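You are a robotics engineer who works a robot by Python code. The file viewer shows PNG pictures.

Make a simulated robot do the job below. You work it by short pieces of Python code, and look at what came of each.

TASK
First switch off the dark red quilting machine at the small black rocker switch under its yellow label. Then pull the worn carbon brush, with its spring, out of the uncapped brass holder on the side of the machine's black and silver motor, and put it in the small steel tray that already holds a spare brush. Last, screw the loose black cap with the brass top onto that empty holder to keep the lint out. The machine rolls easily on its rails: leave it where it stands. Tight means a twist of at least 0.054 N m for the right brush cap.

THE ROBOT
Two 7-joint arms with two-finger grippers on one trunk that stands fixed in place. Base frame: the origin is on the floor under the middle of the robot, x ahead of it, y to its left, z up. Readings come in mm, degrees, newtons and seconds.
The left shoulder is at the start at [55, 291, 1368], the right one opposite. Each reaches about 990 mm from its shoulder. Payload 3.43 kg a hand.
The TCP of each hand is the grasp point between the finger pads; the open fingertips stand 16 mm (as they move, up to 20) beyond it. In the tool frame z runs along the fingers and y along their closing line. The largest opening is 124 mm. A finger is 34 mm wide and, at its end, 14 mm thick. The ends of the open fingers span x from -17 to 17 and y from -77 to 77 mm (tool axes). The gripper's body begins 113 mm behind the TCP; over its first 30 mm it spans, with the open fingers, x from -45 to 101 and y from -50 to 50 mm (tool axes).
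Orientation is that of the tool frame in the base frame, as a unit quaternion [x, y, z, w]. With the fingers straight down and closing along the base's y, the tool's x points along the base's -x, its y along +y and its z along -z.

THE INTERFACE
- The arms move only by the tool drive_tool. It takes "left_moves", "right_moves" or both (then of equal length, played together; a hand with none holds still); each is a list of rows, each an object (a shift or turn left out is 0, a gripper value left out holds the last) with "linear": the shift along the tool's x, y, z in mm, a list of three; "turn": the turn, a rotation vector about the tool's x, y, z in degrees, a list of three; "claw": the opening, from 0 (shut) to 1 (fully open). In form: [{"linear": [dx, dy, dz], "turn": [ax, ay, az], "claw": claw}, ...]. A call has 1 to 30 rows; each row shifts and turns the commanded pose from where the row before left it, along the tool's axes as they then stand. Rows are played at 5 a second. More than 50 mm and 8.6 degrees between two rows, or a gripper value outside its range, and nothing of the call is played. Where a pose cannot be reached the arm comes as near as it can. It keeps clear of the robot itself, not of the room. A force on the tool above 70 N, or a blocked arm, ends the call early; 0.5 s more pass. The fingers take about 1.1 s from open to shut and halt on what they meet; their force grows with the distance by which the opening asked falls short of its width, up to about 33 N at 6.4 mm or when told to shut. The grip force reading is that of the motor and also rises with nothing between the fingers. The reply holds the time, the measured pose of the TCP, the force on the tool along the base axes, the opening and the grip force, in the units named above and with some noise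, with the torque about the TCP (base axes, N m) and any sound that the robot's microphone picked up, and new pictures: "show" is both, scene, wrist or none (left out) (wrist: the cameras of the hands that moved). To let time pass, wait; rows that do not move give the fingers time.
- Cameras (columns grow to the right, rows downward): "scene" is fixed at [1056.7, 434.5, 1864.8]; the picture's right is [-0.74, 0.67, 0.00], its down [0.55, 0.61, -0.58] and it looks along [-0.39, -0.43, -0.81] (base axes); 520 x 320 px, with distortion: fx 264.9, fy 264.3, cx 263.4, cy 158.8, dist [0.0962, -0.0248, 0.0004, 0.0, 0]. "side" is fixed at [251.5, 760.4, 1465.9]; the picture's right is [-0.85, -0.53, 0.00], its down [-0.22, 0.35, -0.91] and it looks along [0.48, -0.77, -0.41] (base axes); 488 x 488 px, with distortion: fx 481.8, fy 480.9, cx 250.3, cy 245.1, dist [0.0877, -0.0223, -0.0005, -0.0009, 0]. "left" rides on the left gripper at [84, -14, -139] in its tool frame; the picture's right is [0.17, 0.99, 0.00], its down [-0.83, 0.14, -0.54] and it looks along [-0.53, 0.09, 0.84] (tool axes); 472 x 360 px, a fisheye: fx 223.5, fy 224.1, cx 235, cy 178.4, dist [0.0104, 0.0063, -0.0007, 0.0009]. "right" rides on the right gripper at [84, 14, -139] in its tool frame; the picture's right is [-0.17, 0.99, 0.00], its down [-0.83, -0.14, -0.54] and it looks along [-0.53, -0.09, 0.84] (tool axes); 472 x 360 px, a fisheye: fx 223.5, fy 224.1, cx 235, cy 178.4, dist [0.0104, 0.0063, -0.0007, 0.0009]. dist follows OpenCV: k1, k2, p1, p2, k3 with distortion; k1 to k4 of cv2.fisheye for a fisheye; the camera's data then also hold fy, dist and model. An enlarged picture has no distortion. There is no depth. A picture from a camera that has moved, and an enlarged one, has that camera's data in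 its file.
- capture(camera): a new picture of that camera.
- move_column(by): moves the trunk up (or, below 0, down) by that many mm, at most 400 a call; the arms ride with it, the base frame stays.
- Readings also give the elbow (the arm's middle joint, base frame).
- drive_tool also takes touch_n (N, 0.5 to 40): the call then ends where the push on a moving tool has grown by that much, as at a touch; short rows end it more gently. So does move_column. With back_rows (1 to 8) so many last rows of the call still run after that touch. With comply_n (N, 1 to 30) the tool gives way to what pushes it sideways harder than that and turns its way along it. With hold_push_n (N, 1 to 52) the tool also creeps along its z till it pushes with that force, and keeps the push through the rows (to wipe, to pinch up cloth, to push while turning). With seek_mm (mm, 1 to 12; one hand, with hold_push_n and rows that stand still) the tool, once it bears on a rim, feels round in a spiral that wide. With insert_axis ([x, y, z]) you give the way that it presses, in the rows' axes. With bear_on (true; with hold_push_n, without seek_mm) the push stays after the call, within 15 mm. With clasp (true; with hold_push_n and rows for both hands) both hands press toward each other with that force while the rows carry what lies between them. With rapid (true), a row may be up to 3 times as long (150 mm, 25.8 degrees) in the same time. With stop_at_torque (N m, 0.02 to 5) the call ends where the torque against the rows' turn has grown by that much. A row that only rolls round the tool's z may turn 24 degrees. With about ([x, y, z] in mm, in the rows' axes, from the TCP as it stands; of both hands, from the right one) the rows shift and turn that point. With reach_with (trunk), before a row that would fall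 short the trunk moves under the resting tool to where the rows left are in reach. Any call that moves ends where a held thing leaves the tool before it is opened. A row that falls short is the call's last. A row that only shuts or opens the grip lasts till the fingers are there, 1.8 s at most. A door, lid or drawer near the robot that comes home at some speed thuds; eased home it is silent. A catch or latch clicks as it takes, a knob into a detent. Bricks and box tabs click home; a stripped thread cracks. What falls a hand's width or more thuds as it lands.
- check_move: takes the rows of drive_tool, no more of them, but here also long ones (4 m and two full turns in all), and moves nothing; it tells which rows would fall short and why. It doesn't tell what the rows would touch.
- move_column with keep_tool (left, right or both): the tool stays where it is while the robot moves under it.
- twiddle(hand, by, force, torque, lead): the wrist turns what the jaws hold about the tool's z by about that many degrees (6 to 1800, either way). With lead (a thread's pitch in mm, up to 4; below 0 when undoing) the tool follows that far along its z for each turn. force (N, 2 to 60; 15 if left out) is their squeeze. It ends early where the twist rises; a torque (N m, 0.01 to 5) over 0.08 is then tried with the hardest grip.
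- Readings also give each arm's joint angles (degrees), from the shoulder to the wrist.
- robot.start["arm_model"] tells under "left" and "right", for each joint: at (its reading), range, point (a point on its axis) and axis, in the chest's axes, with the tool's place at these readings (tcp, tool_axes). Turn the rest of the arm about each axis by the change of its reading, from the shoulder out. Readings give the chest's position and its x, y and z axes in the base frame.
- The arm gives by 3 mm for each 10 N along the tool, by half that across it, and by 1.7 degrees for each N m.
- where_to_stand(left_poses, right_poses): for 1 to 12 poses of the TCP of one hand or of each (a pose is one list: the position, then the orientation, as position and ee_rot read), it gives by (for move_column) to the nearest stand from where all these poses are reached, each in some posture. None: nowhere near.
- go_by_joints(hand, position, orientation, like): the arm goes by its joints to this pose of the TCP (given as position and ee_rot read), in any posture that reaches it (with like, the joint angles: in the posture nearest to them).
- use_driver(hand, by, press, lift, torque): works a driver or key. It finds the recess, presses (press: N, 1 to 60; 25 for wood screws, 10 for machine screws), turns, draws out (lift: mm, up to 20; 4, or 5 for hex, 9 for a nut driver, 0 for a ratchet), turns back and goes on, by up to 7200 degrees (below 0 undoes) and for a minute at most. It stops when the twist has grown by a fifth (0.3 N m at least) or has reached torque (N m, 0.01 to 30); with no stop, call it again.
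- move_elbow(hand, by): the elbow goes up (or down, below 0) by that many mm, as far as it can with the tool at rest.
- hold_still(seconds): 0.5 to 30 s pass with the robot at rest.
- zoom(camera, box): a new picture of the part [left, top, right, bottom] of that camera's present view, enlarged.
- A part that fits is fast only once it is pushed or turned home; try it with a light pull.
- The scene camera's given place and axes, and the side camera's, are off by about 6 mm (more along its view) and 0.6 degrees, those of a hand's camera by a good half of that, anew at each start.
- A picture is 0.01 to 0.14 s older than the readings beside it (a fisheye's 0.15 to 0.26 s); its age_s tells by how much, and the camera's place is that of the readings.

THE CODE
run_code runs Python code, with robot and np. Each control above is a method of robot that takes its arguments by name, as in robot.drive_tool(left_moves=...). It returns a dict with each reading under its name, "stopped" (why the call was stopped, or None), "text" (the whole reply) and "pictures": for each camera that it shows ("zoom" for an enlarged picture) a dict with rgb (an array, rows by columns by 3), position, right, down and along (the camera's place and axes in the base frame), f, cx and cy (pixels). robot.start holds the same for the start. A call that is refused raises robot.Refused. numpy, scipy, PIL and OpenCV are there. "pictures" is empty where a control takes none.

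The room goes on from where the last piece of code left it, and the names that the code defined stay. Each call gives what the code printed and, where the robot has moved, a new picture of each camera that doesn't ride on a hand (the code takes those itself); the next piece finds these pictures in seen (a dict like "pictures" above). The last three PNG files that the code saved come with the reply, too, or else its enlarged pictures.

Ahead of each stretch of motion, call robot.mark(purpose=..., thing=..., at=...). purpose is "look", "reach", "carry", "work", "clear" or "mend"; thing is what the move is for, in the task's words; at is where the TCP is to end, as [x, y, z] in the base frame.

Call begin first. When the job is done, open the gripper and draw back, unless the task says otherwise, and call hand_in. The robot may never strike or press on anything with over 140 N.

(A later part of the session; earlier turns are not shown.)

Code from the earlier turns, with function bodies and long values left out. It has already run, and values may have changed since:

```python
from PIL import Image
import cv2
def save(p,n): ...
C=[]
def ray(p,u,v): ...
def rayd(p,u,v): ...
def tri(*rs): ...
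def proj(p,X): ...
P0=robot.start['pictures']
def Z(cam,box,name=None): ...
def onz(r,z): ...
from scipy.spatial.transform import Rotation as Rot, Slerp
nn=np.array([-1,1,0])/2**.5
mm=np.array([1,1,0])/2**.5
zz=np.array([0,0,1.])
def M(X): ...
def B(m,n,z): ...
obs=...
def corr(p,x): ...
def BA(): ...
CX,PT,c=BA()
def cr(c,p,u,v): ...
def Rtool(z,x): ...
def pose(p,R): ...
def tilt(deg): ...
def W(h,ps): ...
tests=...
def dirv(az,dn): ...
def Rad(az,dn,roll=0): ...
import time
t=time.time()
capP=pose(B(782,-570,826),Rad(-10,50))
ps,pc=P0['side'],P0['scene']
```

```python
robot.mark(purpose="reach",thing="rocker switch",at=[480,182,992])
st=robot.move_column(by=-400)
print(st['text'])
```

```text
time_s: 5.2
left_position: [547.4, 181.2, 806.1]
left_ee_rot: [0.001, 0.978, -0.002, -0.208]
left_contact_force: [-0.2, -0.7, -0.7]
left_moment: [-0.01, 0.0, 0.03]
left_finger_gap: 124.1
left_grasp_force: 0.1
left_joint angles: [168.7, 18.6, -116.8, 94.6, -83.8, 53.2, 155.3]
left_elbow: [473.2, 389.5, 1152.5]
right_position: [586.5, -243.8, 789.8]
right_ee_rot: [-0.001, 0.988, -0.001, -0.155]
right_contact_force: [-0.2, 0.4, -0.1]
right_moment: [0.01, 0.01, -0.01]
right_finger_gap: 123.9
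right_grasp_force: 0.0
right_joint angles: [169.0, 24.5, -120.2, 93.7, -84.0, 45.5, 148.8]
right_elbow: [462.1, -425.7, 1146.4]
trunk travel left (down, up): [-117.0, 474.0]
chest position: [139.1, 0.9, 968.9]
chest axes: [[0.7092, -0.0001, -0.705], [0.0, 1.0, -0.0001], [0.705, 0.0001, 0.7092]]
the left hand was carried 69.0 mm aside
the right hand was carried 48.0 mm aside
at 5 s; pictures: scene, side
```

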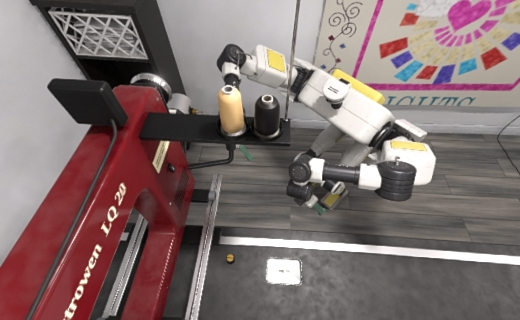

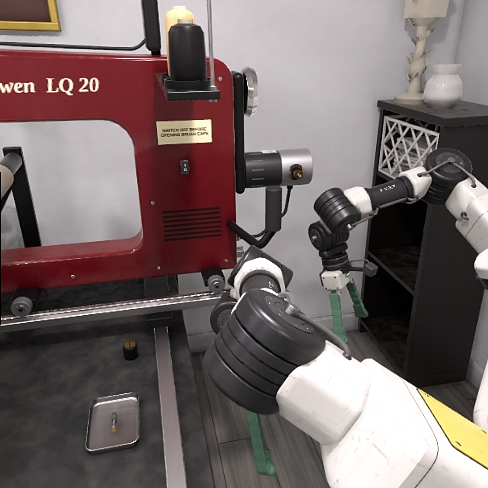

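```python
AM=robot.start['arm_model']
def FK(h,q,s=None):
    s=s or st
    a=AM[h];Rr=np.eye(3);t=np.zeros(3);pts=[];axs=[]
    for i in range(7):
        p=np.array(a['point'][i]);ax=np.array(a['axis'][i]);ax=ax/np.linalg.norm(ax)
        pts.append(Rr@p+t);axs.append(Rr@ax)
        Ri=Rot.from_rotvec(ax*np.radians(q[i]-a['at'][i])).as_matrix()
        t=t+Rr@(p-Ri@p);Rr=Rr@Ri
    tcp=Rr@np.array(a['tcp'])+t;T=Rr@np.array(a['tool_axes']).T
    Cx=np.array(s['chest axes']).T;c=np.array(s['chest position'])
    return Cx@tcp+c,Rot.from_matrix(Cx@T),np.array([Cx@p+c for p in pts]),np.array([Cx@p for p in axs])
for h in ('left','right'):
    p,R,pts,_=FK(h,st[h+'_joint angles']);print(p,R.as_quat());print([M(x) for x in pts])
def IK(h,p,R,q0,s=None,center=0.0,it=200):
    rg=np.array(AM[h]['range']);q=np.array(q0,float);mid=rg.mean(1);hw=(rg[:,1]-rg[:,0])/2
    for k in range(it):
        pp,RR,pts,axs=FK(h,q,s)
        e=np.r_[(p-pp)/300,(R*RR.inv()).as_rotvec()]
        J=np.array([np.r_[np.cross(a,pp-o)/300,a] for o,a in zip(pts,axs)]).T
        free=np.ones(7)
        for _ in range(3):
            Jf=J*free
            Jp=Jf.T@np.linalg.inv(Jf@Jf.T+1e-4*np.eye(6))
            dq=np.degrees(Jp@e)
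            if center and k<it-20: dq+=(np.eye(7)-Jp@Jf)@(-center*((q-mid)/hw)**3*free)
            bad=((q<=rg[:,0])&(dq<0))|((q>=rg[:,1])&(dq>0))
            if not bad.any(): break
            free[bad]=0
        dq*=min(1,10/max(1e-9,abs(dq).max()))
        q=np.clip(q+dq,rg[:,0],rg[:,1])
        if np.linalg.norm(e)<1e-4 and not center: break
    pp,RR,pts,_=FK(h,q,s)
    return q,np.linalg.norm(p-pp),np.degrees((R*RR.inv()).magnitude())
rng=np.random.default_rng(0)
def sols(h,p,R,n=24,s=None):
    rg=np.array(AM[h]['range']);out=[]
    for i in range(n):
        q,e,a=IK(h,p,R,rng.uniform(rg[:,0],rg[:,1]),s,center=6,it=100)
        if e<1 and a<.5 and all(abs(q-o).max()>15 for o in out): out.append(q)
    return out
for k,(p,R) in {'sw':(B(621,-712,1165),Rad(-40,-20)),'br0':(B(351,-700,1149),Rad(-45,0)),'tray':(B(790,-350,825),Rad(-45,45)),'cap':(B(782,-570,826),Rad(-10,50)),'capv':(B(740,-450,826),Rad(-10,90))}.items():
    print(k)
    for q in sols('left',p,R): print('  ',q.round(0),'elbow',M(FK('left',q)[2][3]))
```

```text
[548.608 182.619 805.052] [ 0.001  0.978 -0.001 -0.208]
[array([261.8,  45.1, 954.8]), array([314.8,  98. , 954.8]), array([ 405.1,   59.8, 1015.7]), array([ 607.6,  -59.7, 1151.1]), array([ 545.2, -323.8, 1096.7]), array([ 587.9, -328.9, 1028.9]), array([ 572. , -313.1,  978.7])]
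[ 586.925 -242.794  790.648] [ 0.     0.988 -0.    -0.155]
[array([ -43.7, -260.5,  954.8]), array([ -96.7, -313.5,  954.8]), array([ -69.1, -408.8, 1013.8]), array([  26.3, -626.5, 1144.6]), array([ 296.7, -597.7, 1092.5]), array([ 296.4, -639.6, 1023.9]), array([ 284.4, -627.7,  971.6])]
sw
   [ 131.    9.  -61.   65.   -0.  -11. -111.] elbow [ 608.1 -153.   945.2]
br0
   [140.  -4. -58.  84. -33. -43. -87.] elbow [ 546.1 -206.8 1006.8]
tray
   [134.  54. -70.  88. -65.   7. -98.] elbow [699.8 126.8 963.7]
   [-11. 129.  52.  93. -31.  20. -81.] elbow [ 675.7  139.6 1085.7]
   [167.  -8. 125.  84.  84.  -7. -23.] elbow [ 531.1 -161.7 1141.5]
cap
   [ 125.    5.  -27.   46.  -71.  -62. -100.] elbow [ 600.3 -159.2  917.1]
   [138.  12. -67.  47. -70. -28. -76.] elbow [ 618.9 -137.3  990.3]
   [114. -16.  -3.  56.  52. -83. 131.] elbow [ 493.  -229.2  853.2]
capv
   [ 141.   -2.   19.    4.  -62. -112. -126.] elbow [ 579.9 -174.2 1023.6]
   [ 139.  -11.  -21.    8.   62. -115.  120.] elbow [ 516.3 -226.3 1012.4]
at 5 s; pictures: none, as the robot has not moved
```

```python
def cur(h,s=None):
    s=s or st
    return np.array(s[h+'_position'],float),Rot.from_quat(s[h+'_ee_rot'])
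def rows_from(p,R,poses):
    rows=[]
    for t in poses:
        p2,R2=t[0],t[1]
        r={'linear':[float(v) for v in R.inv().apply(p2-p)],'turn':[float(v) for v in np.degrees((R.inv()*R2).as_rotvec())]}
        if len(t)>2 and t[2] is not None: r['claw']=float(np.clip(t[2],0,1))
        rows.append(r);p,R=p2,R2
    return rows
def swing(R0,R1,s,extra=0):
    z0,z1=R0.apply([0,0,1]),R1.apply([0,0,1]);ax=np.cross(z0,z1);sn=np.linalg.norm(ax)
    v=ax/sn*np.arctan2(sn,z0@z1) if sn>1e-9 else np.zeros(3)
    tw=((Rot.from_rotvec(v)*R0).inv()*R1).as_rotvec()[2]+extra*2*np.pi
    return Rot.from_rotvec(v*s)*R0*Rot.from_rotvec([0,0,tw*s])
def mx(rows): return max(np.linalg.norm(r['linear']) for r in rows),max(np.linalg.norm(r['turn']) for r in rows)
def sim(h,poses,q=None,step=3,center=0):
    q=np.array(st[h+'_joint angles'] if q is None else q,float)
    for i,t in enumerate(poses):
        q,e,a=IK(h,t[0],t[1],q,center=center,it=22 if center else 60)
        if i%step==0 or i==len(poses)-1 or e>1:
            pts=FK(h,q)[2];print(i,q.round(0),'err %.1f %.1f'%(e,a),'tcp',M(t[0]).round(0),'wr',M(pts[5]).round(0),'el',M(pts[3]).round(0))
    return q
def wristpath(p0,R0,p1,R1,N,bump=np.zeros(3),extra=0,c0=None,c1=None,L=245):
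    w0=p0-R0.apply([0,0,L]);w1=p1-R1.apply([0,0,L]);out=[]
    for i in range(1,N+1):
        s=i/N;R=swing(R0,R1,s,extra);w=w0+(w1-w0)*s+bump*np.sin(np.pi*s**0.6)
        out.append((w+R.apply([0,0,L]),R,None if c1 is None else c0+(c1-c0)*min(1,s*3)))
    return out
Rsw=Rad(-45,-20)
pl,Rl=cur('left');pr,Rr=cur('right')
pre=B(621,-640,1150)
for ex in (0,1,-1):
    LP=wristpath(pl,Rl,pre,Rsw,30,bump=B(-20,20,70),extra=ex,c0=1,c1=0)
    print(ex,mx(rows_from(pl,Rl,LP)))
    if mx(rows_from(pl,Rl,LP))[1]<12: sim('left',LP,center=3)
RP=wristpath(pr,Rr,np.array([600,-450,960.]),Rad(10,10,180),30)
print(mx(rows_from(pr,Rr,RP)));sim('right',RP,center=3)
```

```text
0 (np.float64(29.944268417773618), np.float64(5.439438013818782))
0 [ 170.   21. -112.   96.  -84.   53.  162.] err 0.0 0.0 tcp [ 505. -271.  832.] wr [ 580. -324. 1059.] el [ 611.  -46. 1157.]
2 [ 167.   23. -103.   93.  -84.   49.  172.] err 4.1 0.9 tcp [ 495. -305.  852.] wr [ 580. -327. 1084.] el [ 622.  -40. 1144.]
3 [ 167.   22. -103.   88.  -84.   50.  172.] err 13.8 3.1 tcp [ 492. -324.  860.] wr [ 591. -338. 1093.] el [ 619.  -48. 1143.]
4 [ 166.   20. -102.   83.  -84.   50.  172.] err 22.8 5.2 tcp [ 490. -343.  868.] wr [ 602. -350. 1101.] el [ 615.  -57. 1142.]
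5 [ 165.   18. -102.   78.  -84.   50.  172.] err 31.2 7.2 tcp [ 489. -362.  876.] wr [ 613. -362. 1108.] el [ 611.  -68. 1139.]
6 [ 165.   17. -101.   72.  -84.   51.  172.] err 39.0 9.1 tcp [ 488. -381.  883.] wr [ 623. -375. 1114.] el [ 605.  -80. 1137.]
7 [ 164.   14. -101.   66.  -84.   52.  172.] err 46.4 10.7 tcp [ 488. -401.  891.] wr [ 633. -388. 1119.] el [ 598.  -94. 1134.]
8 [ 163.   12. -101.   59.  -84.   53.  172.] err 53.3 12.1 tcp [ 490. -420.  899.] wr [ 642. -400. 1124.] el [ 589. -109. 1131.]
9 [ 163.    9. -101.   52.  -84.   54.  172.] err 60.0 13.3 tcp [ 491. -439.  907.] wr [ 651. -413. 1128.] el [ 577. -126. 1128.]
10 [ 162.    5. -103.   43.  -84.   57.  172.] err 66.4 14.0 tcp [ 493. -458.  916.] wr [ 658. -426. 1133.] el [ 560. -146. 1126.]
11 [ 162.   -1. -108.   32.  -84.   63.  172.] err 73.0 14.2 tcp [ 496. -476.  926.] wr [ 662. -439. 1139.] el [ 533. -173. 1122.]
12 [ 156.  -18. -147.    3.  -84.  101.  172.] err 84.9 11.6 tcp [ 500. -494.  935.] wr [ 654. -454. 1142.] el [ 464. -242. 1062.]
13 [ 156.  -17. -147.    2.  -84.  103.  172.] err 71.8 14.4 tcp [ 504. -511.  946.] wr [ 667. -444. 1146.] el [ 470. -239. 1062.]
14 [ 156.  -15. -147.    2.  -84.  106.  172.] err 60.8 17.8 tcp [ 508. -527.  957.] wr [ 680. -434. 1150.] el [ 479. -234. 1064.]
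15 [ 157.  -14. -147.    2.  -84.  108.  172.] err 55.5 21.1 tcp [ 514. -542.  968.] wr [ 693. -423. 1152.] el [ 487. -229. 1066.]
16 [ 157.  -12. -147.    2.  -84.  111.  172.] err 56.9 24.4 tcp [ 519. -557.  980.] wr [ 707. -413. 1153.] el [ 496. -224. 1067.]
17 [ 156.  -11. -147.    2.  -84.  114.  172.] err 64.0 27.5 tcp [ 525. -570.  992.] wr [ 721. -402. 1153.] el [ 504. -219. 1068.]
18 [ 157.  -10. -147.    2.  -84.  115.  172.] err 74.7 30.6 tcp [ 532. -583. 1004.] wr [ 730. -393. 1156.] el [ 510. -214. 1070.]
19 [ 157.   -9. -147.    2.  -84.  115.  172.] err 86.8 34.0 tcp [ 539. -594. 1017.] wr [ 737. -385. 1162.] el [ 514. -210. 1074.]
20 [ 158.   -8. -147.    2.  -84.  115.  172.] err 99.4 37.5 tcp [ 546. -604. 1030.] wr [ 743. -376. 1168.] el [ 519. -206. 1077.]
21 [ 153.   -3. -129.    2.  -84.  115.  172.] err 103.6 37.2 tcp [ 553. -613. 1043.] wr [ 780. -366. 1104.] el [ 542. -197. 1058.]
22 [149.   0. -10.   2. -78.  -6. 169.] err 53.6 19.8 tcp [ 561. -621. 1057.] wr [ 728. -421. 1115.] el [ 571. -163. 1078.]
23 [149.   0. -10.   2. -76.  -4. 169.] err 49.6 21.7 tcp [ 569. -628. 1070.] wr [ 728. -423. 1119.] el [ 570. -163. 1080.]
24 [148.  -1.  -9.   2. -71.  -1. 172.] err 51.0 20.0 tcp [ 578. -633. 1084.] wr [ 726. -435. 1112.] el [ 567. -169. 1075.]
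25 [148.   0.  -9.   2. -73.   1. 172.] err 41.8 23.6 tcp [ 586. -637. 1098.] wr [ 734. -427. 1107.] el [ 572. -165. 1072.]
26 [147.   1.  -9.   2. -73.   4. 172.] err 39.4 26.0 tcp [ 595. -640. 1111.] wr [ 742. -422. 1101.] el [ 577. -162. 1069.]
27 [144.   0.  12.   2. -69.  -8. 168.] err 40.3 23.2 tcp [ 603. -641. 1124.] wr [ 744. -430. 1088.] el [ 585. -162. 1046.]
28 [143.   1.  12.   2. -71.  -5. 168.] err 37.3 25.7 tcp [ 612. -641. 1137.] wr [ 750. -425. 1078.] el [ 589. -160. 1040.]
29 [141.  -1.  17.   2. -65.   1. 169.] err 40.4 21.1 tcp [ 621. -640. 1150.] wr [ 743. -444. 1062.] el [ 584. -169. 1028.]
1 (np.float64(29.944268417773618), np.float64(9.491476075345293))
0 [ 170.   21. -112.   96.  -83.   53.  150.] err 0.0 0.0 tcp [ 505. -271.  832.] wr [ 580. -324. 1059.] el [ 610.  -45. 1158.]
3 [ 169.   24. -105.   96.  -76.   49.  135.] err 0.0 0.0 tcp [ 492. -324.  860.] wr [ 575. -324. 1091.] el [ 622.  -27. 1154.]
6 [167.  26. -99.  95. -67.  41. 116.] err 0.0 0.0 tcp [ 488. -381.  883.] wr [ 575. -328. 1106.] el [ 632.  -19. 1140.]
9 [164.  28. -95.  94. -59.  33.  95.] err 0.0 0.0 tcp [ 491. -439.  907.] wr [ 578. -336. 1112.] el [ 642.  -17. 1125.]
12 [161.  28. -92.  93. -51.  24.  71.] err 0.0 0.0 tcp [ 500. -494.  935.] wr [ 583. -345. 1112.] el [ 650.  -19. 1108.]
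15 [157.  29. -90.  92. -42.  16.  46.] err 0.0 0.0 tcp [ 514. -542.  968.] wr [ 588. -355. 1108.] el [ 656.  -23. 1090.]
18 [154.  29. -89.  90. -33.   7.  19.] err 0.0 0.0 tcp [ 532. -583. 1004.] wr [ 595. -366. 1101.] el [ 661.  -28. 1071.]
21 [151.  28. -88.  88. -22.   0.  -9.] err 0.0 0.0 tcp [ 553. -613. 1043.] wr [ 602. -378. 1092.] el [ 664.  -34. 1053.]
24 [148.  27. -88.  86. -10.  -6. -38.] err 0.0 0.0 tcp [ 578. -633. 1084.] wr [ 609. -390. 1083.] el [ 666.  -42. 1036.]
27 [145.  26. -89.  83.   4. -10. -67.] err 0.0 0.0 tcp [ 603. -641. 1124.] wr [ 616. -402. 1073.] el [ 664.  -52. 1021.]
29 [144.  25. -90.  81.  14. -13. -86.] err 0.0 0.0 tcp [ 621. -640. 1150.] wr [ 621. -410. 1066.] el [ 662.  -61. 1013.]
-1 (np.float64(29.944268417773618), np.float64(16.029934176370567))
(np.float64(17.017350916336504), np.float64(3.28069603614028))
0 [ 169.   28. -118.   97.  -83.   41.  151.] err 0.0 0.0 tcp [ 240. -594.  785.] wr [ 283. -639. 1022.] el [   9. -636. 1139.]
3 [ 168.   36. -113.  105.  -80.   30.  155.] err 0.0 0.0 tcp [ 235. -614.  776.] wr [ 244. -635. 1020.] el [ -38. -656. 1122.]
6 [ 166.   43. -108.  112.  -80.   19.  156.] err 0.0 0.0 tcp [ 230. -634.  775.] wr [ 205. -632. 1018.] el [ -82. -670. 1102.]
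9 [ 164.   51. -103.  119.  -79.    9.  155.] err 0.0 0.0 tcp [ 225. -655.  780.] wr [ 167. -628. 1016.] el [-125. -678. 1079.]
12 [161.  58. -97. 125. -79.   1. 153.] err 0.0 0.0 tcp [ 218. -675.  792.] wr [ 128. -624. 1014.] el [-167. -680. 1054.]
15 [158.  65. -91. 130. -78.  -7. 150.] err 0.0 0.0 tcp [ 208. -693.  810.] wr [  89. -621. 1012.] el [-210. -675. 1029.]
18 [154.  73. -84. 134. -74. -13. 145.] err 0.0 0.0 tcp [ 195. -709.  835.] wr [  50. -617. 1010.] el [-254. -662. 1004.]
21 [148.  81. -77. 138. -68. -18. 138.] err 0.0 0.0 tcp [ 177. -723.  864.] wr [  12. -614. 1008.] el [-302. -639.  982.]
24 [142.  91. -72. 141. -56. -21. 128.] err 0.0 0.0 tcp [ 155. -733.  898.] wr [ -27. -610. 1006.] el [-353. -602.  968.]
27 [137. 101. -70. 143. -40. -21. 117.] err 0.0 0.0 tcp [ 128. -740.  934.] wr [ -66. -606. 1004.] el [-401. -551.  965.]
29 [134. 108. -71. 143. -28. -20. 110.] err 0.0 0.0 tcp [ 106. -742.  960.] wr [ -92. -604. 1003.] el [-427. -513.  966.]
at 5 s; pictures: none, as the robot has not moved
```

```python
Rsw=Rad(-45,-20,-90)
pre=B(621,-655,1160)
for ex in (0,1):
    LP=wristpath(pl,Rl,pre,Rsw,28,bump=B(-20,20,70),extra=ex,c0=1,c1=0)
    r=rows_from(pl,Rl,LP);print(ex,mx(r),sum(x['turn'][2] for x in r))
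    if 0<sum(x['turn'][2] for x in r)<300: LPg=LP
sim('left',LPg,center=3)
prk,Rprk=np.array([620,-440,930.]),Rad(15,20,180)
RP=wristpath(pr,Rr,prk,Rprk,28)
sim('right',RP,center=3,step=9)
def camat(h,p,R):
    sg=1 if h=='left' else -1
    q=dict(P0[h]);q['position']=p+R.apply([84,-14*sg,-139]);q['right']=R.apply([.17*sg,.99,0]);q['down']=R.apply([-.83,.14*sg,-.54]);q['along']=R.apply([-.53,.09*sg,.84]);return q
print(proj(camat('right',prk,Rprk),PT['holder']),proj(camat('right',prk,Rprk),PT['O']))
print(robot.check_move(left_moves=rows_from(pl,Rl,LPg),right_moves=rows_from(pr,Rr,RP))['text'])
```

```text
0 (np.float64(31.918362967081865), np.float64(7.420983369503707)) 165.57491039374955
1 (np.float64(31.918362967081766), np.float64(19.29640189054619)) 525.3904122308409
0 [ 170.   21. -112.   96.  -83.   53.  153.] err 0.0 0.0 tcp [ 504. -272.  833.] wr [ 579. -324. 1060.] el [ 610.  -45. 1158.]
3 [ 169.   24. -104.   95.  -76.   48.  145.] err 0.0 0.0 tcp [ 491. -331.  864.] wr [ 575. -326. 1094.] el [ 622.  -29. 1151.]
6 [165.  26. -97.  94. -68.  40. 134.] err 0.0 0.0 tcp [ 488. -395.  890.] wr [ 576. -333. 1110.] el [ 634.  -24. 1134.]
9 [162.  27. -92.  92. -60.  30. 120.] err 0.0 0.0 tcp [ 493. -458.  917.] wr [ 579. -343. 1116.] el [ 644.  -26. 1115.]
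12 [158.  27. -88.  90. -52.  21. 104.] err 0.0 0.0 tcp [ 504. -516.  950.] wr [ 584. -355. 1116.] el [ 651.  -31. 1094.]
15 [153.  27. -85.  88. -43.  12.  85.] err 0.0 0.0 tcp [ 520. -567.  987.] wr [ 591. -368. 1111.] el [ 657.  -37. 1072.]
18 [149.  26. -82.  86. -33.   4.  65.] err 0.0 0.0 tcp [ 541. -608. 1028.] wr [ 598. -382. 1104.] el [ 661.  -45. 1050.]
21 [146.  26. -81.  84. -21.  -3.  43.] err 0.0 0.0 tcp [ 566. -637. 1072.] wr [ 606. -396. 1095.] el [ 662.  -54. 1028.]
24 [142.  24. -80.  81.  -7.  -8.  20.] err 0.0 0.0 tcp [ 593. -652. 1117.] wr [ 613. -410. 1086.] el [ 660.  -66. 1008.]
27 [140.  22. -81.  77.   8. -11.  -2.] err 0.0 0.0 tcp [ 621. -655. 1160.] wr [ 621. -425. 1076.] el [655. -81. 991.]
0 [ 169.   28. -118.   97.  -83.   42.  150.] err 0.0 0.0 tcp [ 240. -593.  786.] wr [ 283. -640. 1023.] el [   9. -636. 1139.]
9 [ 164.   51. -103.  117.  -79.   12.  151.] err 0.0 0.0 tcp [ 223. -654.  782.] wr [ 164. -638. 1020.] el [-130. -678. 1077.]
18 [153.  74. -83. 131. -73.  -7. 138.] err 0.0 0.0 tcp [ 192. -710.  835.] wr [  46. -636. 1017.] el [-263. -659. 1000.]
27 [136. 101. -69. 138. -41. -12. 112.] err 0.0 0.0 tcp [ 127. -750.  930.] wr [ -72. -634. 1014.] el [-400. -552.  966.]
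[334.665 259.376] [346.652 214.305]
every row is in reach
at 5 s; pictures: scene, side
```

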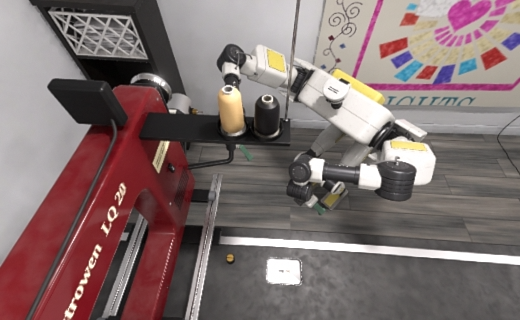

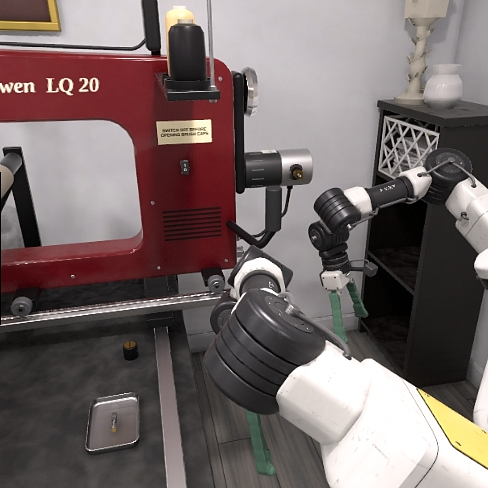

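```python
def segd(P,a,b):
    a=np.array(a,float);b=np.array(b,float);t=np.clip((P-a)@(b-a)/((b-a)@(b-a)),0,1);return np.linalg.norm(P-a-t[:,None]*(b-a),axis=1)
def boxd(P,lo,hi):
    d=np.maximum(np.array(lo)-P,P-np.array(hi));return np.linalg.norm(np.maximum(d,0),axis=1)+np.minimum(d.max(1),0)
def cyl(P,c,r,z0,z1):
    d=np.c_[np.linalg.norm(P[:,:2]-c,axis=1)-r,np.maximum(z0-P[:,2],P[:,2]-z1)];return np.linalg.norm(np.maximum(d,0),axis=1)+np.minimum(d.max(1),0)
OB={'grip':lambda P:cyl(P,(450,-584),18,1065,1165),
'bar':lambda P:np.minimum(segd(P,(521,-740,1031),(484,-588,1034)),segd(P,(484,-588,1034),(450,-585,1069)))-10,
'body':lambda P:boxd(P,(490,-860,900),(1400,-739,1420)),
'motor':lambda P:segd(P,(345,-782,1150),(500,-782,1150))-45,
'shelf':lambda P:boxd(P,(588,-740,1365),(672,-390,2000)),
'rail':lambda P:boxd(P,(450,-670,855),(1400,-632,895)),
'wheel':lambda P:boxd(P,(550,-740,890),(595,-635,935)),
'carriage':lambda P:boxd(P,(660,-900,800),(735,-618,860)),
'table':lambda P:boxd(P,(645,-1200,700),(1400,1200,803)),
}
def grid(xs,ys,zs): return np.array(np.meshgrid(xs,ys,zs)).reshape(3,-1).T
def handpts(gap):
    f=[]
    for z in np.linspace(-113,19,14):
        yo=np.interp(z,[-113,0,19],[max(45,gap/2),gap/2+15,gap/2+14])
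        f.append(grid([-17,0,17],[-yo,-yo+14,yo-14,yo],[z]))
    f.append(grid(np.linspace(-45,101,8),np.linspace(-50,50,5),[-113,-128,-143,-170]))
    a=np.linspace(0,2*np.pi,16,endpoint=False)
    for z in (-190,-220,-250,-280): f.append(np.c_[55*np.cos(a),55*np.sin(a),np.full(16,z)])
    return np.vstack(f)
TM=np.array([mm,nn,zz]).T
def clear(poses,gap=None):
    best={}
    for i,t in enumerate(poses):
        g=gap if gap is not None else (124*t[2] if len(t)>2 and t[2] is not None else 124)
        P=(t[1].apply(handpts(g))+t[0])@TM
        for k,f in OB.items():
            d=f(P).min()
            if k not in best or d<best[k][0]: best[k]=(round(float(d)),i)
    print({k:v for k,v in best.items() if v[0]<120})
clear(LPg)
N=len(LPg)
LP2=[(p+B(60,40,0)*np.sin(np.pi*((i+1)/N)**1.5)**1.5 if i<N-1 else p,R,c) for i,(p,R,c) in enumerate(LPg)]
clear(LP2);sim('left',LP2,center=3)
prk,Rprk=np.array([600,-400,930.]),Rad(33,20,180)
RP=wristpath(pr,Rr,prk,Rprk,28);clear(RP)
sim('right',RP,center=3,step=9)
print(proj(camat('right',prk,Rprk),PT['holder']),proj(camat('right',prk,Rprk),PT['O']))
print(mx(rows_from(pl,Rl,LP2)))
print(robot.check_move(left_moves=rows_from(pl,Rl,LP2),right_moves=rows_from(pr,Rr,RP))['text'])
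```

```text
{'grip': (60, 18), 'bar': (13, 18), 'body': (60, 26), 'motor': (92, 25), 'rail': (87, 15), 'wheel': (60, 16), 'table': (79, 0)}
{'grip': (104, 26), 'bar': (78, 17), 'body': (61, 27), 'motor': (100, 26), 'rail': (113, 15), 'wheel': (87, 18), 'table': (79, 0)}
0 [ 170.   21. -112.   96.  -83.   53.  153.] err 0.0 0.0 tcp [ 505. -272.  833.] wr [ 580. -324. 1060.] el [ 610.  -45. 1158.]
3 [ 169.   24. -104.   95.  -76.   48.  145.] err 0.0 0.0 tcp [ 496. -328.  864.] wr [ 579. -323. 1094.] el [ 624.  -26. 1151.]
6 [166.  28. -98.  94. -69.  40. 132.] err 0.0 0.0 tcp [ 502. -385.  890.] wr [ 590. -324. 1110.] el [ 638.  -14. 1134.]
9 [162.  30. -93.  92. -61.  32. 117.] err 0.0 0.0 tcp [ 522. -438.  917.] wr [ 608. -324. 1116.] el [ 652.   -4. 1113.]
12 [158.  33. -89.  90. -53.  25.  99.] err 0.0 0.0 tcp [ 550. -486.  950.] wr [ 630. -324. 1116.] el [ 664.    4. 1089.]
15 [153.  34. -85.  88. -44.  17.  80.] err 0.0 0.0 tcp [ 578. -529.  987.] wr [ 649. -329. 1111.] el [ 673.    5. 1065.]
18 [149.  33. -82.  86. -34.  10.  61.] err 0.0 0.0 tcp [ 600. -569. 1028.] wr [ 656. -343. 1104.] el [ 677.   -3. 1042.]
21 [145.  31. -79.  84. -22.   2.  41.] err 0.0 0.0 tcp [ 610. -607. 1072.] wr [ 650. -367. 1095.] el [ 676.  -23. 1021.]
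24 [141.  26. -79.  81.  -8.  -6.  20.] err 0.0 0.0 tcp [ 612. -640. 1117.] wr [ 633. -397. 1086.] el [ 667.  -53. 1002.]
27 [139.  22. -79.  77.   7. -10.  -3.] err 0.0 0.0 tcp [ 621. -655. 1160.] wr [ 621. -425. 1076.] el [655. -82. 987.]
{'grip': (102, 0), 'bar': (110, 0), 'motor': (97, 0)}
0 [ 169.   28. -118.   97.  -82.   42.  150.] err 0.0 0.0 tcp [ 241. -591.  786.] wr [ 282. -640. 1023.] el [   8. -637. 1138.]
9 [ 162.   54. -100.  117.  -76.   18.  145.] err 0.0 0.0 tcp [ 231. -628.  786.] wr [ 160. -647. 1020.] el [-141. -681. 1064.]
18 [148.  77. -79. 129. -64.   6. 125.] err 0.0 0.0 tcp [ 205. -669.  838.] wr [  38. -653. 1017.] el [-280. -652.  987.]
27 [132. 103. -69. 133. -32.   8. 101.] err 0.0 0.0 tcp [ 141. -707.  930.] wr [ -84. -659. 1014.] el [-408. -542.  969.]
[276.976 260.419] [282.627 217.155]
(np.float64(31.803935142531213), np.float64(7.420983369503707))
every row is in reach
at 5 s; pictures: scene, side
```

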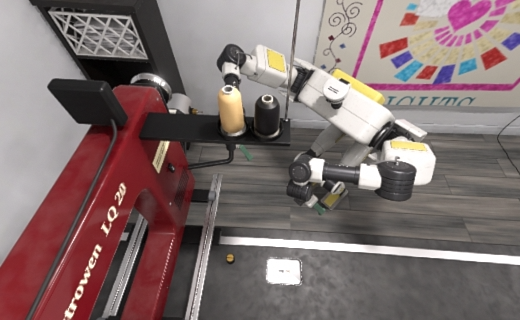

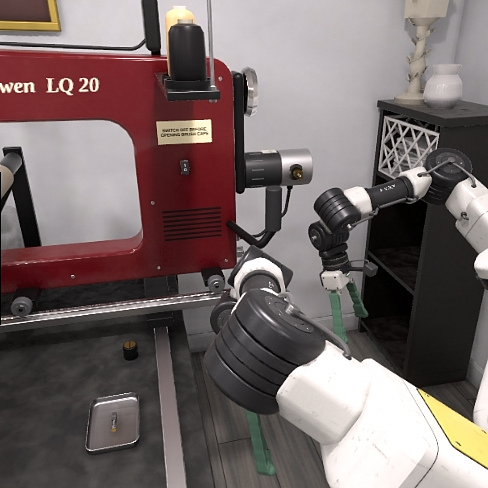

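```python
def rep(s,hs=('left',)):
    print('t',s['time_s'],'stopped:',s['stopped'],'chest',s['chest position'])
    for h in hs:
        p,R=cur(h,s);print(h,M(p),'z',(R.apply([0,0,1])@TM).round(3),'x',(R.apply([1,0,0])@TM).round(3),'F',(np.array(s[h+'_contact_force'])@TM).round(1),'T',(np.array(s[h+'_moment'])@TM).round(3),'gap',s[h+'_finger_gap'],'gf',s[h+'_grasp_force'],'q',s[h+'_joint angles'],'el',M(s[h+'_elbow']))
    extra=[l for l in s['text'].split('\n') if not l.startswith(('left_','right_','time_s','trunk travel','chest '))]
    if extra: print(extra)
robot.mark(purpose="reach",thing="rocker switch",at=pre.round(0).tolist())
st=robot.drive_tool(left_moves=rows_from(pl,Rl,LP2),right_moves=rows_from(pr,Rr,RP),show='wrist')
rep(st,('left','right'))
def big(p,n,k=2): Image.fromarray(p['rgb']).resize((p['rgb'].shape[1]*k,p['rgb'].shape[0]*k),Image.LANCZOS).save(n)
big(st['pictures']['left'],'l.png');big(st['pictures']['right'],'r.png')
```

```text
t 11.3 stopped: None chest [139.3, 0.2, 967.7]
left [ 622.  -656.2 1157.6] z [ 0.003 -0.941  0.338] x [1.    0.006 0.007] F [-0.3 -0.   0.1] T [-0.035  0.007  0.06 ] gap 0.0 gf 31.5 q [145.5, 22.2, -91.2, 76.7, 13.4, -11.6, 5.1] el [ 652.9  -81.2 1020.8]
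right [ 144.2 -707.7  929.5] z [ 0.917 -0.196 -0.346] x [-0.338  0.076 -0.938] F [ 0.  -0.8  0.1] T [-0.064  0.007  0.01 ] gap 123.9 gf 0.0 q [146.5, 101.8, -79.5, 133.5, -36.9, 7.8, 101.3] el [-403.5 -551.9  949.8]
["left joints allow a turn about the tool's z of: [210.0, -240.0]", "right joints allow a turn about the tool's z of: [70.0, -270.0]"]
at 11 s; pictures: scene, side, l.png, r.png
```

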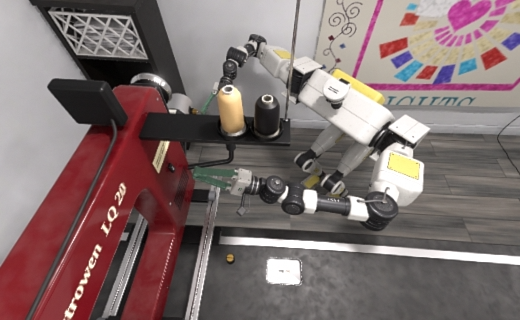

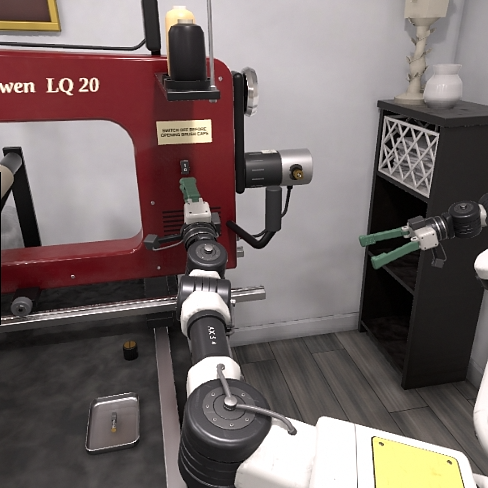

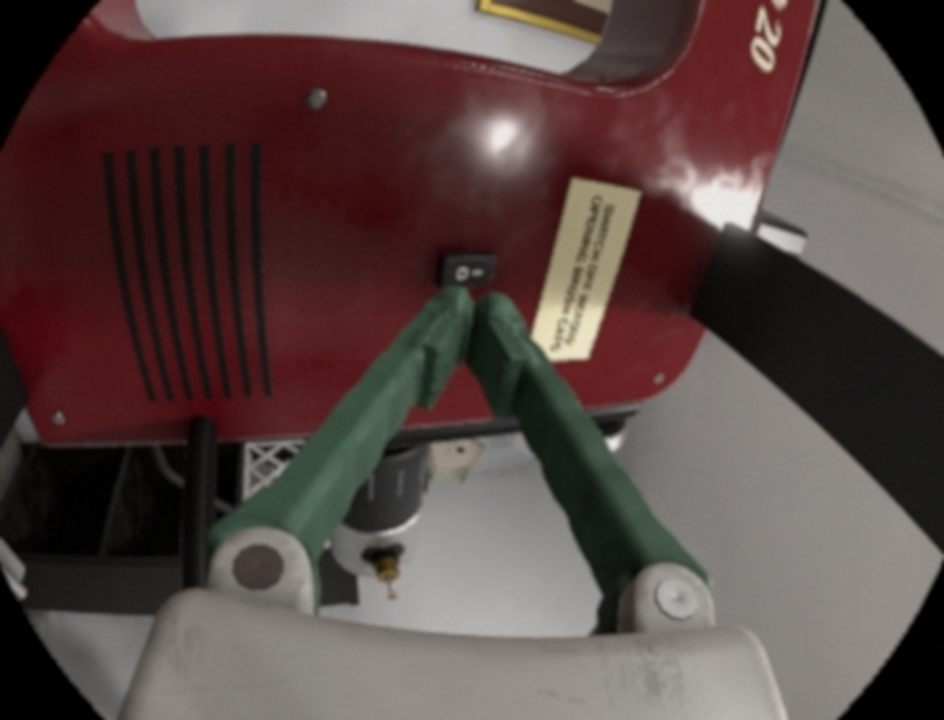

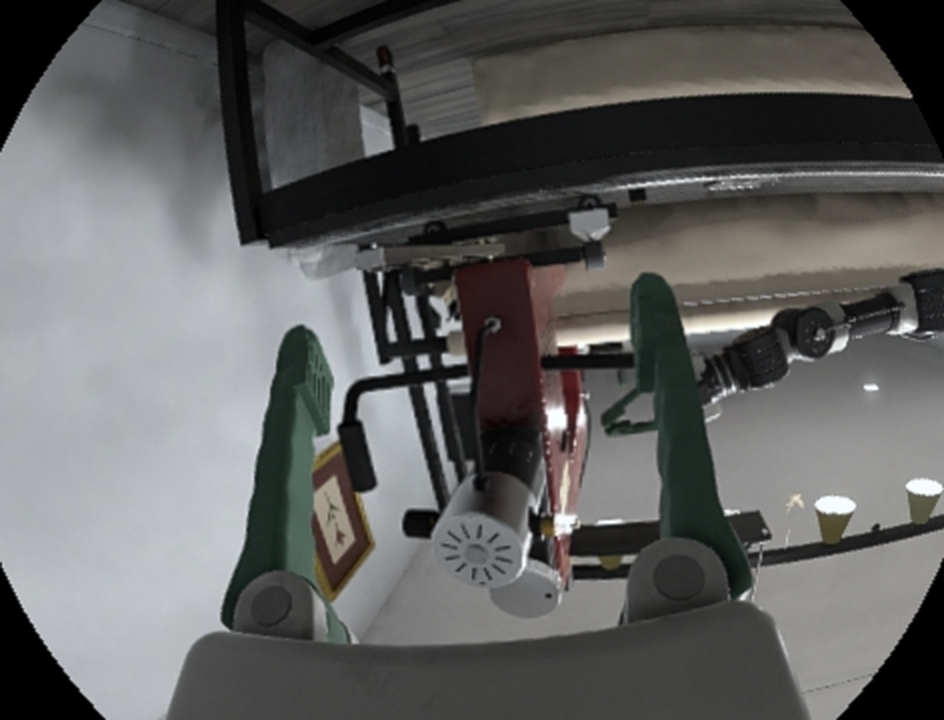

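```python
L2=Z('left',[200,115,280,195],'z0.png')
R2=Z('right',[270,190,330,250],'z1.png')
R3=Z('right',[255,240,300,285],'z2.png')
```

```text
at 11 s; pictures: z0.png, z1.png, z2.png
```

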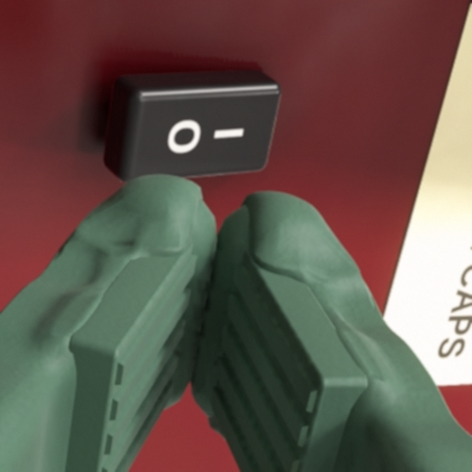

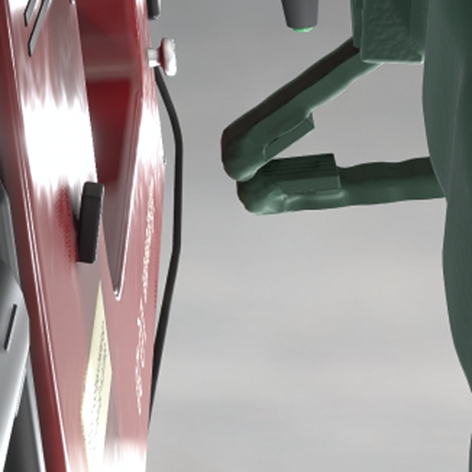

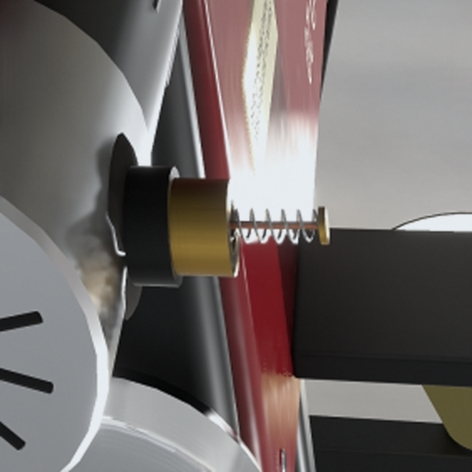

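```python
L3=Z('left',[170,260,220,310],'z0.png')
S8=Z('side',[160,150,215,205],'z1.png')
C8=Z('scene',[160,150,220,190],'z2.png')
```

```text
at 11 s; pictures: z0.png, z1.png, z2.png
```

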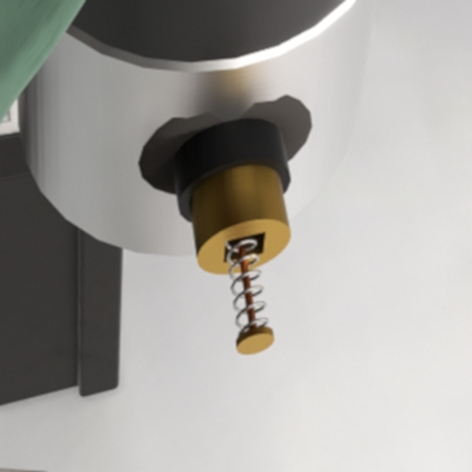

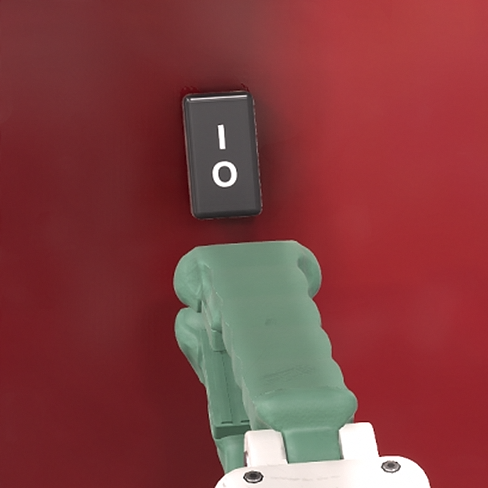

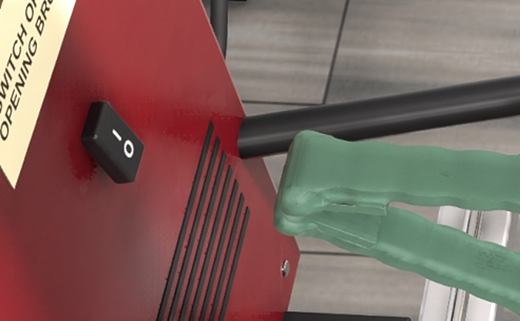

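```python
obs['O']+=[('left',L2,184,136.5)];obs['I']+=[('left',L2,229,133)]
obs['brush']+=[('left',L3,255,343),('right',R3,327,226)]
obs['holder']+=[('left',L3,244.5,247.5),('right',R3,234,227)]
CX,PT,c=BA();print(c)
for k in CX: print(k,CX[k])
for k in ('O','I','brush','holder','cap','spare','lBL','lTR','screwBR','screwTR'): print(k,M(PT[k]))
def onpl(r,nv,c): o,d=r; return o+d*(c-o@nv)/(d@nv)
pl,Rl=cur('left');xl=Rl.apply([1,0,0])
print('rocker (right cam)')
for uv in [(104,184),(95,261),(84,182),(78,261)]: print(M(onpl(cr('right',R2,*uv),mm,622)))
print('rocker corners left cam')
for uv in [(138,95),(281,88)]: print(M(onpl(cr('left',L2,*uv),mm,631)))
print('tip (right cam)')
for uv in [(224,130),(221,150),(224,170),(238,181),(237,195),(247,211),(262,215)]:
    X=onpl(cr('right',R2,*uv),xl,pl@xl);print(M(X),Rl.inv().apply(X-pl).round(1))
print('tip (left cam, x=15)')
for uv in [(78,228),(125,182),(150,174),(185,180),(200,192),(215,222),(245,197),(275,191),(300,198),(335,240)]:
    X=onpl(cr('left',L2,*uv),xl,pl@xl+14);print(M(X),Rl.inv().apply(X-pl).round(1))
print('pad (left cam, x=11)')
for uv in [(113,348),(180,255),(257,270),(325,378)]:
    X=onpl(cr('left',L2,*uv),xl,pl@xl+11);print(M(X),Rl.inv().apply(X-pl).round(1))
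```

```text
21.585755421244105
side [-1.815 -2.862 -4.995  0.336 -0.076  0.68 ]
scene [ 4.471 -3.343  7.995 -0.379  0.144 -0.012]
left [-0.168  1.397 -2.594  0.07  -0.069  0.032]
right [-2.345  1.381  7.944  0.094 -0.03   0.22 ]
O [ 620.8 -728.1 1180. ]
I [ 620.8 -730.  1189.4]
brush [ 349.3 -697.1 1149.5]
holder [ 349.7 -717.7 1150.8]
cap [ 782.2 -571.1  833.7]
spare [ 812.5 -348.9  809.6]
lBL [ 675.5 -737.9 1238. ]
lTR [ 554.9 -737.9 1287.5]
screwBR [ 530.6 -740.6  930.6]
screwTR [ 529.9 -737.8 1372.5]
rocker (right cam)
[ 622.  -725.4 1168.8]
[ 622.  -733.4 1204.6]
[ 622.  -733.8 1167.4]
[ 622.  -740.7 1204.3]
rocker corners left cam
[ 631.  -721.6 1168. ]
[ 631.  -726.6 1196.6]
tip (right cam)
[ 622.1 -673.6 1147.2] [  0.  -15.7  12.9]
[ 622.1 -675.7 1156. ] [ 0.  -8.1 17.8]
[ 622.  -675.3 1165.1] [ 0.   0.5 20.5]
[ 622.  -670.2 1170.3] [ 0.   7.2 17.5]
[ 621.9 -671.2 1176.6] [ 0.  12.8 20.5]
[ 621.9 -667.8 1184. ] [ 0.  20.9 19.9]
[ 621.8 -662.  1186. ] [ 0.  24.8 15. ]
tip (left cam, x=15)
[ 636.1 -664.  1141.7] [ 14.  -17.7   2. ]
[ 636.1 -677.1 1151.7] [ 14.  -12.7  17.7]
[ 636.1 -679.6 1156.1] [14.  -9.5 21.6]
[ 636.1 -677.8 1160.6] [14.  -4.6 21.4]
[ 636.  -674.1 1161.5] [14.  -2.5 18.2]
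[ 636.  -665.3 1160.5] [14.  -0.5  9.6]
[ 636.  -672.6 1167.5] [14.   3.7 18.8]
[ 636.  -674.4 1172.8] [14.   8.  22.4]
[ 635.9 -672.3 1175.7] [14.  11.5 21.3]
[ 635.9 -660.  1175.5] [14.  15.4  9.7]
pad (left cam, x=11)
[ 633.  -641.3 1140. ] [ 11.  -11.6 -19.9]
[ 633.  -662.1 1155. ] [11.  -4.5  4.7]
[ 632.9 -657.8 1164. ] [11.   5.4  3.8]
[ 632.8 -633.2 1162.6] [ 11.   12.4 -19.9]
at 11 s; pictures: none, as the robot has not moved
```

```python
def line(p0,R0,p1,R1,N,c0=None,c1=None):
    sl=Slerp([0,1],Rot.concatenate([R0,R1]))
    return [(p0+(p1-p0)*i/N,sl(i/N),None if c1 is None else (c1 if c0 is None else c0+(c1-c0)*i/N)) for i in range(1,N+1)]
def go(poses,h='left',**kw):
    global st
    p,R=cur(h)
    st=robot.drive_tool(**{h+'_moves':rows_from(p,R,poses)},**kw);rep(st,(h,));return st
Rsw=Rad(-45,-28,-90)
a=B(621,-692,1173.5)
robot.mark(purpose="reach",thing="rocker switch",at=a.round(0).tolist())
go(line(*cur('left'),a,Rsw,4))
b=B(621,-711,1173.5)
robot.mark(purpose="work",thing="rocker switch",at=b.round(0).tolist())
go(line(*cur('left'),b,Rsw,10),touch_n=8)
L4=Z('left',[200,115,280,195],'z0.png')
R4=Z('right',[265,200,305,240],'z1.png')
```

```text
t 12.5 stopped: None chest [139.4, 0.3, 967.7]
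left [ 622.5 -694.4 1174.7] z [-0.003 -0.881  0.473] x [ 1.    -0.006 -0.005] F [ 0.9 -0.5 -0.5] T [-0.014  0.028  0.02 ] gap 0.0 gf 30.7 q [141.1, 13.0, -89.4, 62.5, 23.3, -5.6, 2.3] el [ 620.2 -132.   993.8]
["left joints allow a turn about the tool's z of: [220.0, -250.0]"]
t 14.8 stopped: None chest [139.3, 0.3, 967.7]
left [ 619.3 -709.1 1173.6] z [ 0.002 -0.881  0.472] x [ 1.     0.001 -0.003] F [ 0.4  0.1 -0.9] T [-0.021 -0.021 -0.03 ] gap 0.0 gf 30.9 q [140.8, 10.2, -88.9, 58.5, 23.1, -4.7, 2.1] el [ 612.1 -146.6  993.6]
["left joints allow a turn about the tool's z of: [220.0, -230.0]"]
at 15 s; pictures: scene, side, z0.png, z1.png
```

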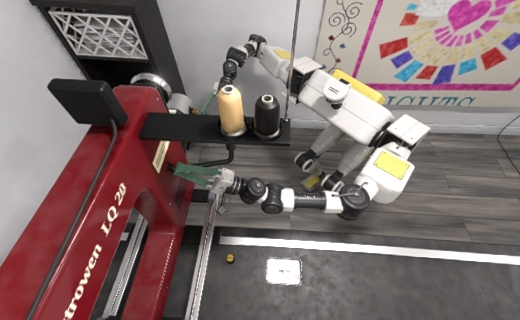

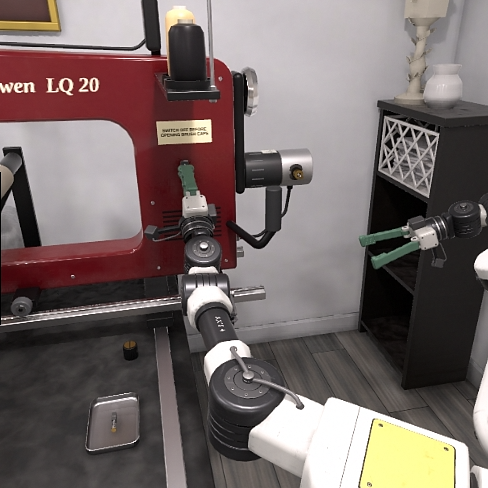

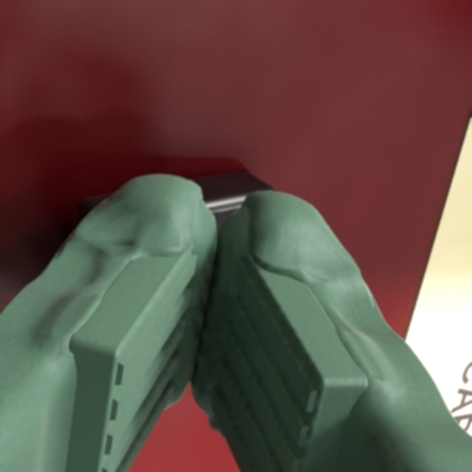

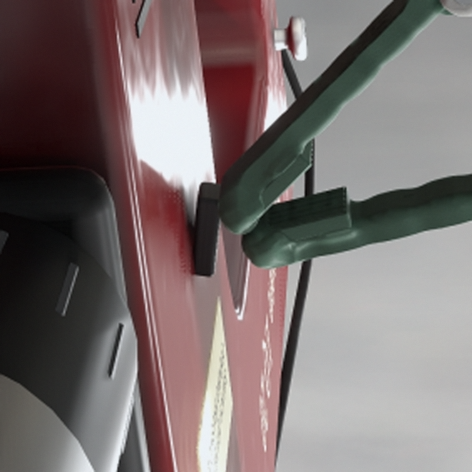

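```python
def shift(a,b,roi):
    x0,y0,x1,y1=roi
    g=lambda p:cv2.cvtColor(p['rgb'],cv2.COLOR_RGB2GRAY).astype(np.float32)
    r=cv2.matchTemplate(g(b),g(a)[y0:y1,x0:x1],cv2.TM_CCOEFF_NORMED);_,v,_,(x,y)=cv2.minMaxLoc(r)
    sub=lambda l,c,r_:0.5*(l-r_)/(l-2*c+r_)
    return round(x+sub(*r[y,x-1:x+2])-x0,2),round(y+sub(*r[y-1:y+2,x])-y0,2),round(v,2)
def mshift():
    p=Z('scene',[140,70,220,150]);s=shift(C[0],p,(60,30,230,200))
    d=onpl(cr('scene',p,171+s[0],119+s[1]),zz,1371)-onpl(cr('scene',p,171,119),zz,1371);print('machine shift',M(d),s);return d
mshift()
R5=Z('right',[270,190,330,250],'z1.png')
C9=Z('scene',[160,150,200,180],'z2.png')
print(R5['position'],R2['position'],R5['along'],R2['along'])
```

```text
machine shift [0. 0. 0.] (np.float32(0.0), np.float32(0.01), 1.0)
[ 459.7 -472.1  900.5] [ 459.9 -472.4  900. ] [0.867 0.453 0.208] [0.867 0.453 0.208]
at 15 s; pictures: z1.png, z2.png
```

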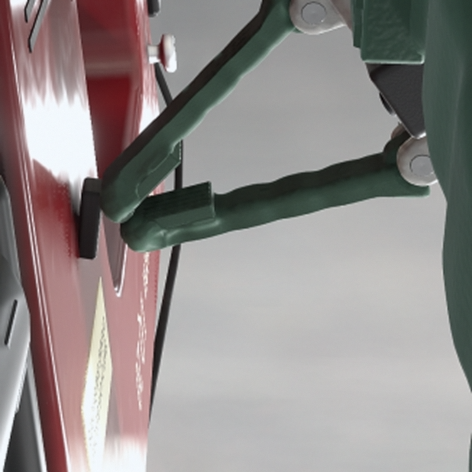

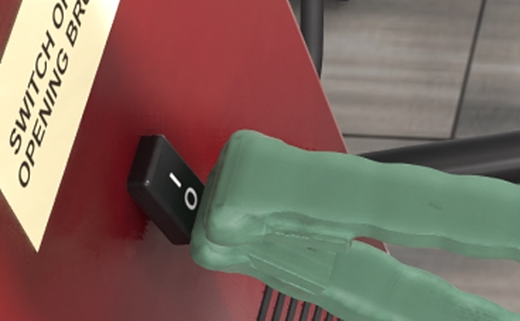

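```python
def step(d,N=1,h='left',claw=None,**kw):
    p,R=cur(h);return go(line(p,R,p+d,R,N,None,claw),h,**kw)
robot.mark(purpose="work",thing="rocker switch",at=B(620,-715,1172.5).round(0).tolist())
step(B(0,-6,-1),4,touch_n=8)
R5=Z('right',[265,200,305,240],'z1.png')
C9=Z('scene',[160,150,200,180],'z2.png')
mshift()
```

```text
t 15.9 stopped: None chest [139.0, 0.6, 967.8]
left [ 620.6 -712.3 1170.5] z [ 0.002 -0.883  0.47 ] x [ 1.    -0.    -0.005] F [-1.1  4.1 -2.3] T [ 0.035 -0.021 -0.02 ] gap 0.0 gf 31.2 q [140.6, 9.4, -88.8, 57.0, 23.1, -4.0, 2.2] el [ 607.9 -151.3  991. ]
["left joints allow a turn about the tool's z of: [220.0, -210.0]", 'heard: click']
machine shift [0. 0. 0.] (np.float32(0.06), np.float32(0.01), 0.97)
at 16 s; pictures: scene, side, z1.png, z2.png
```

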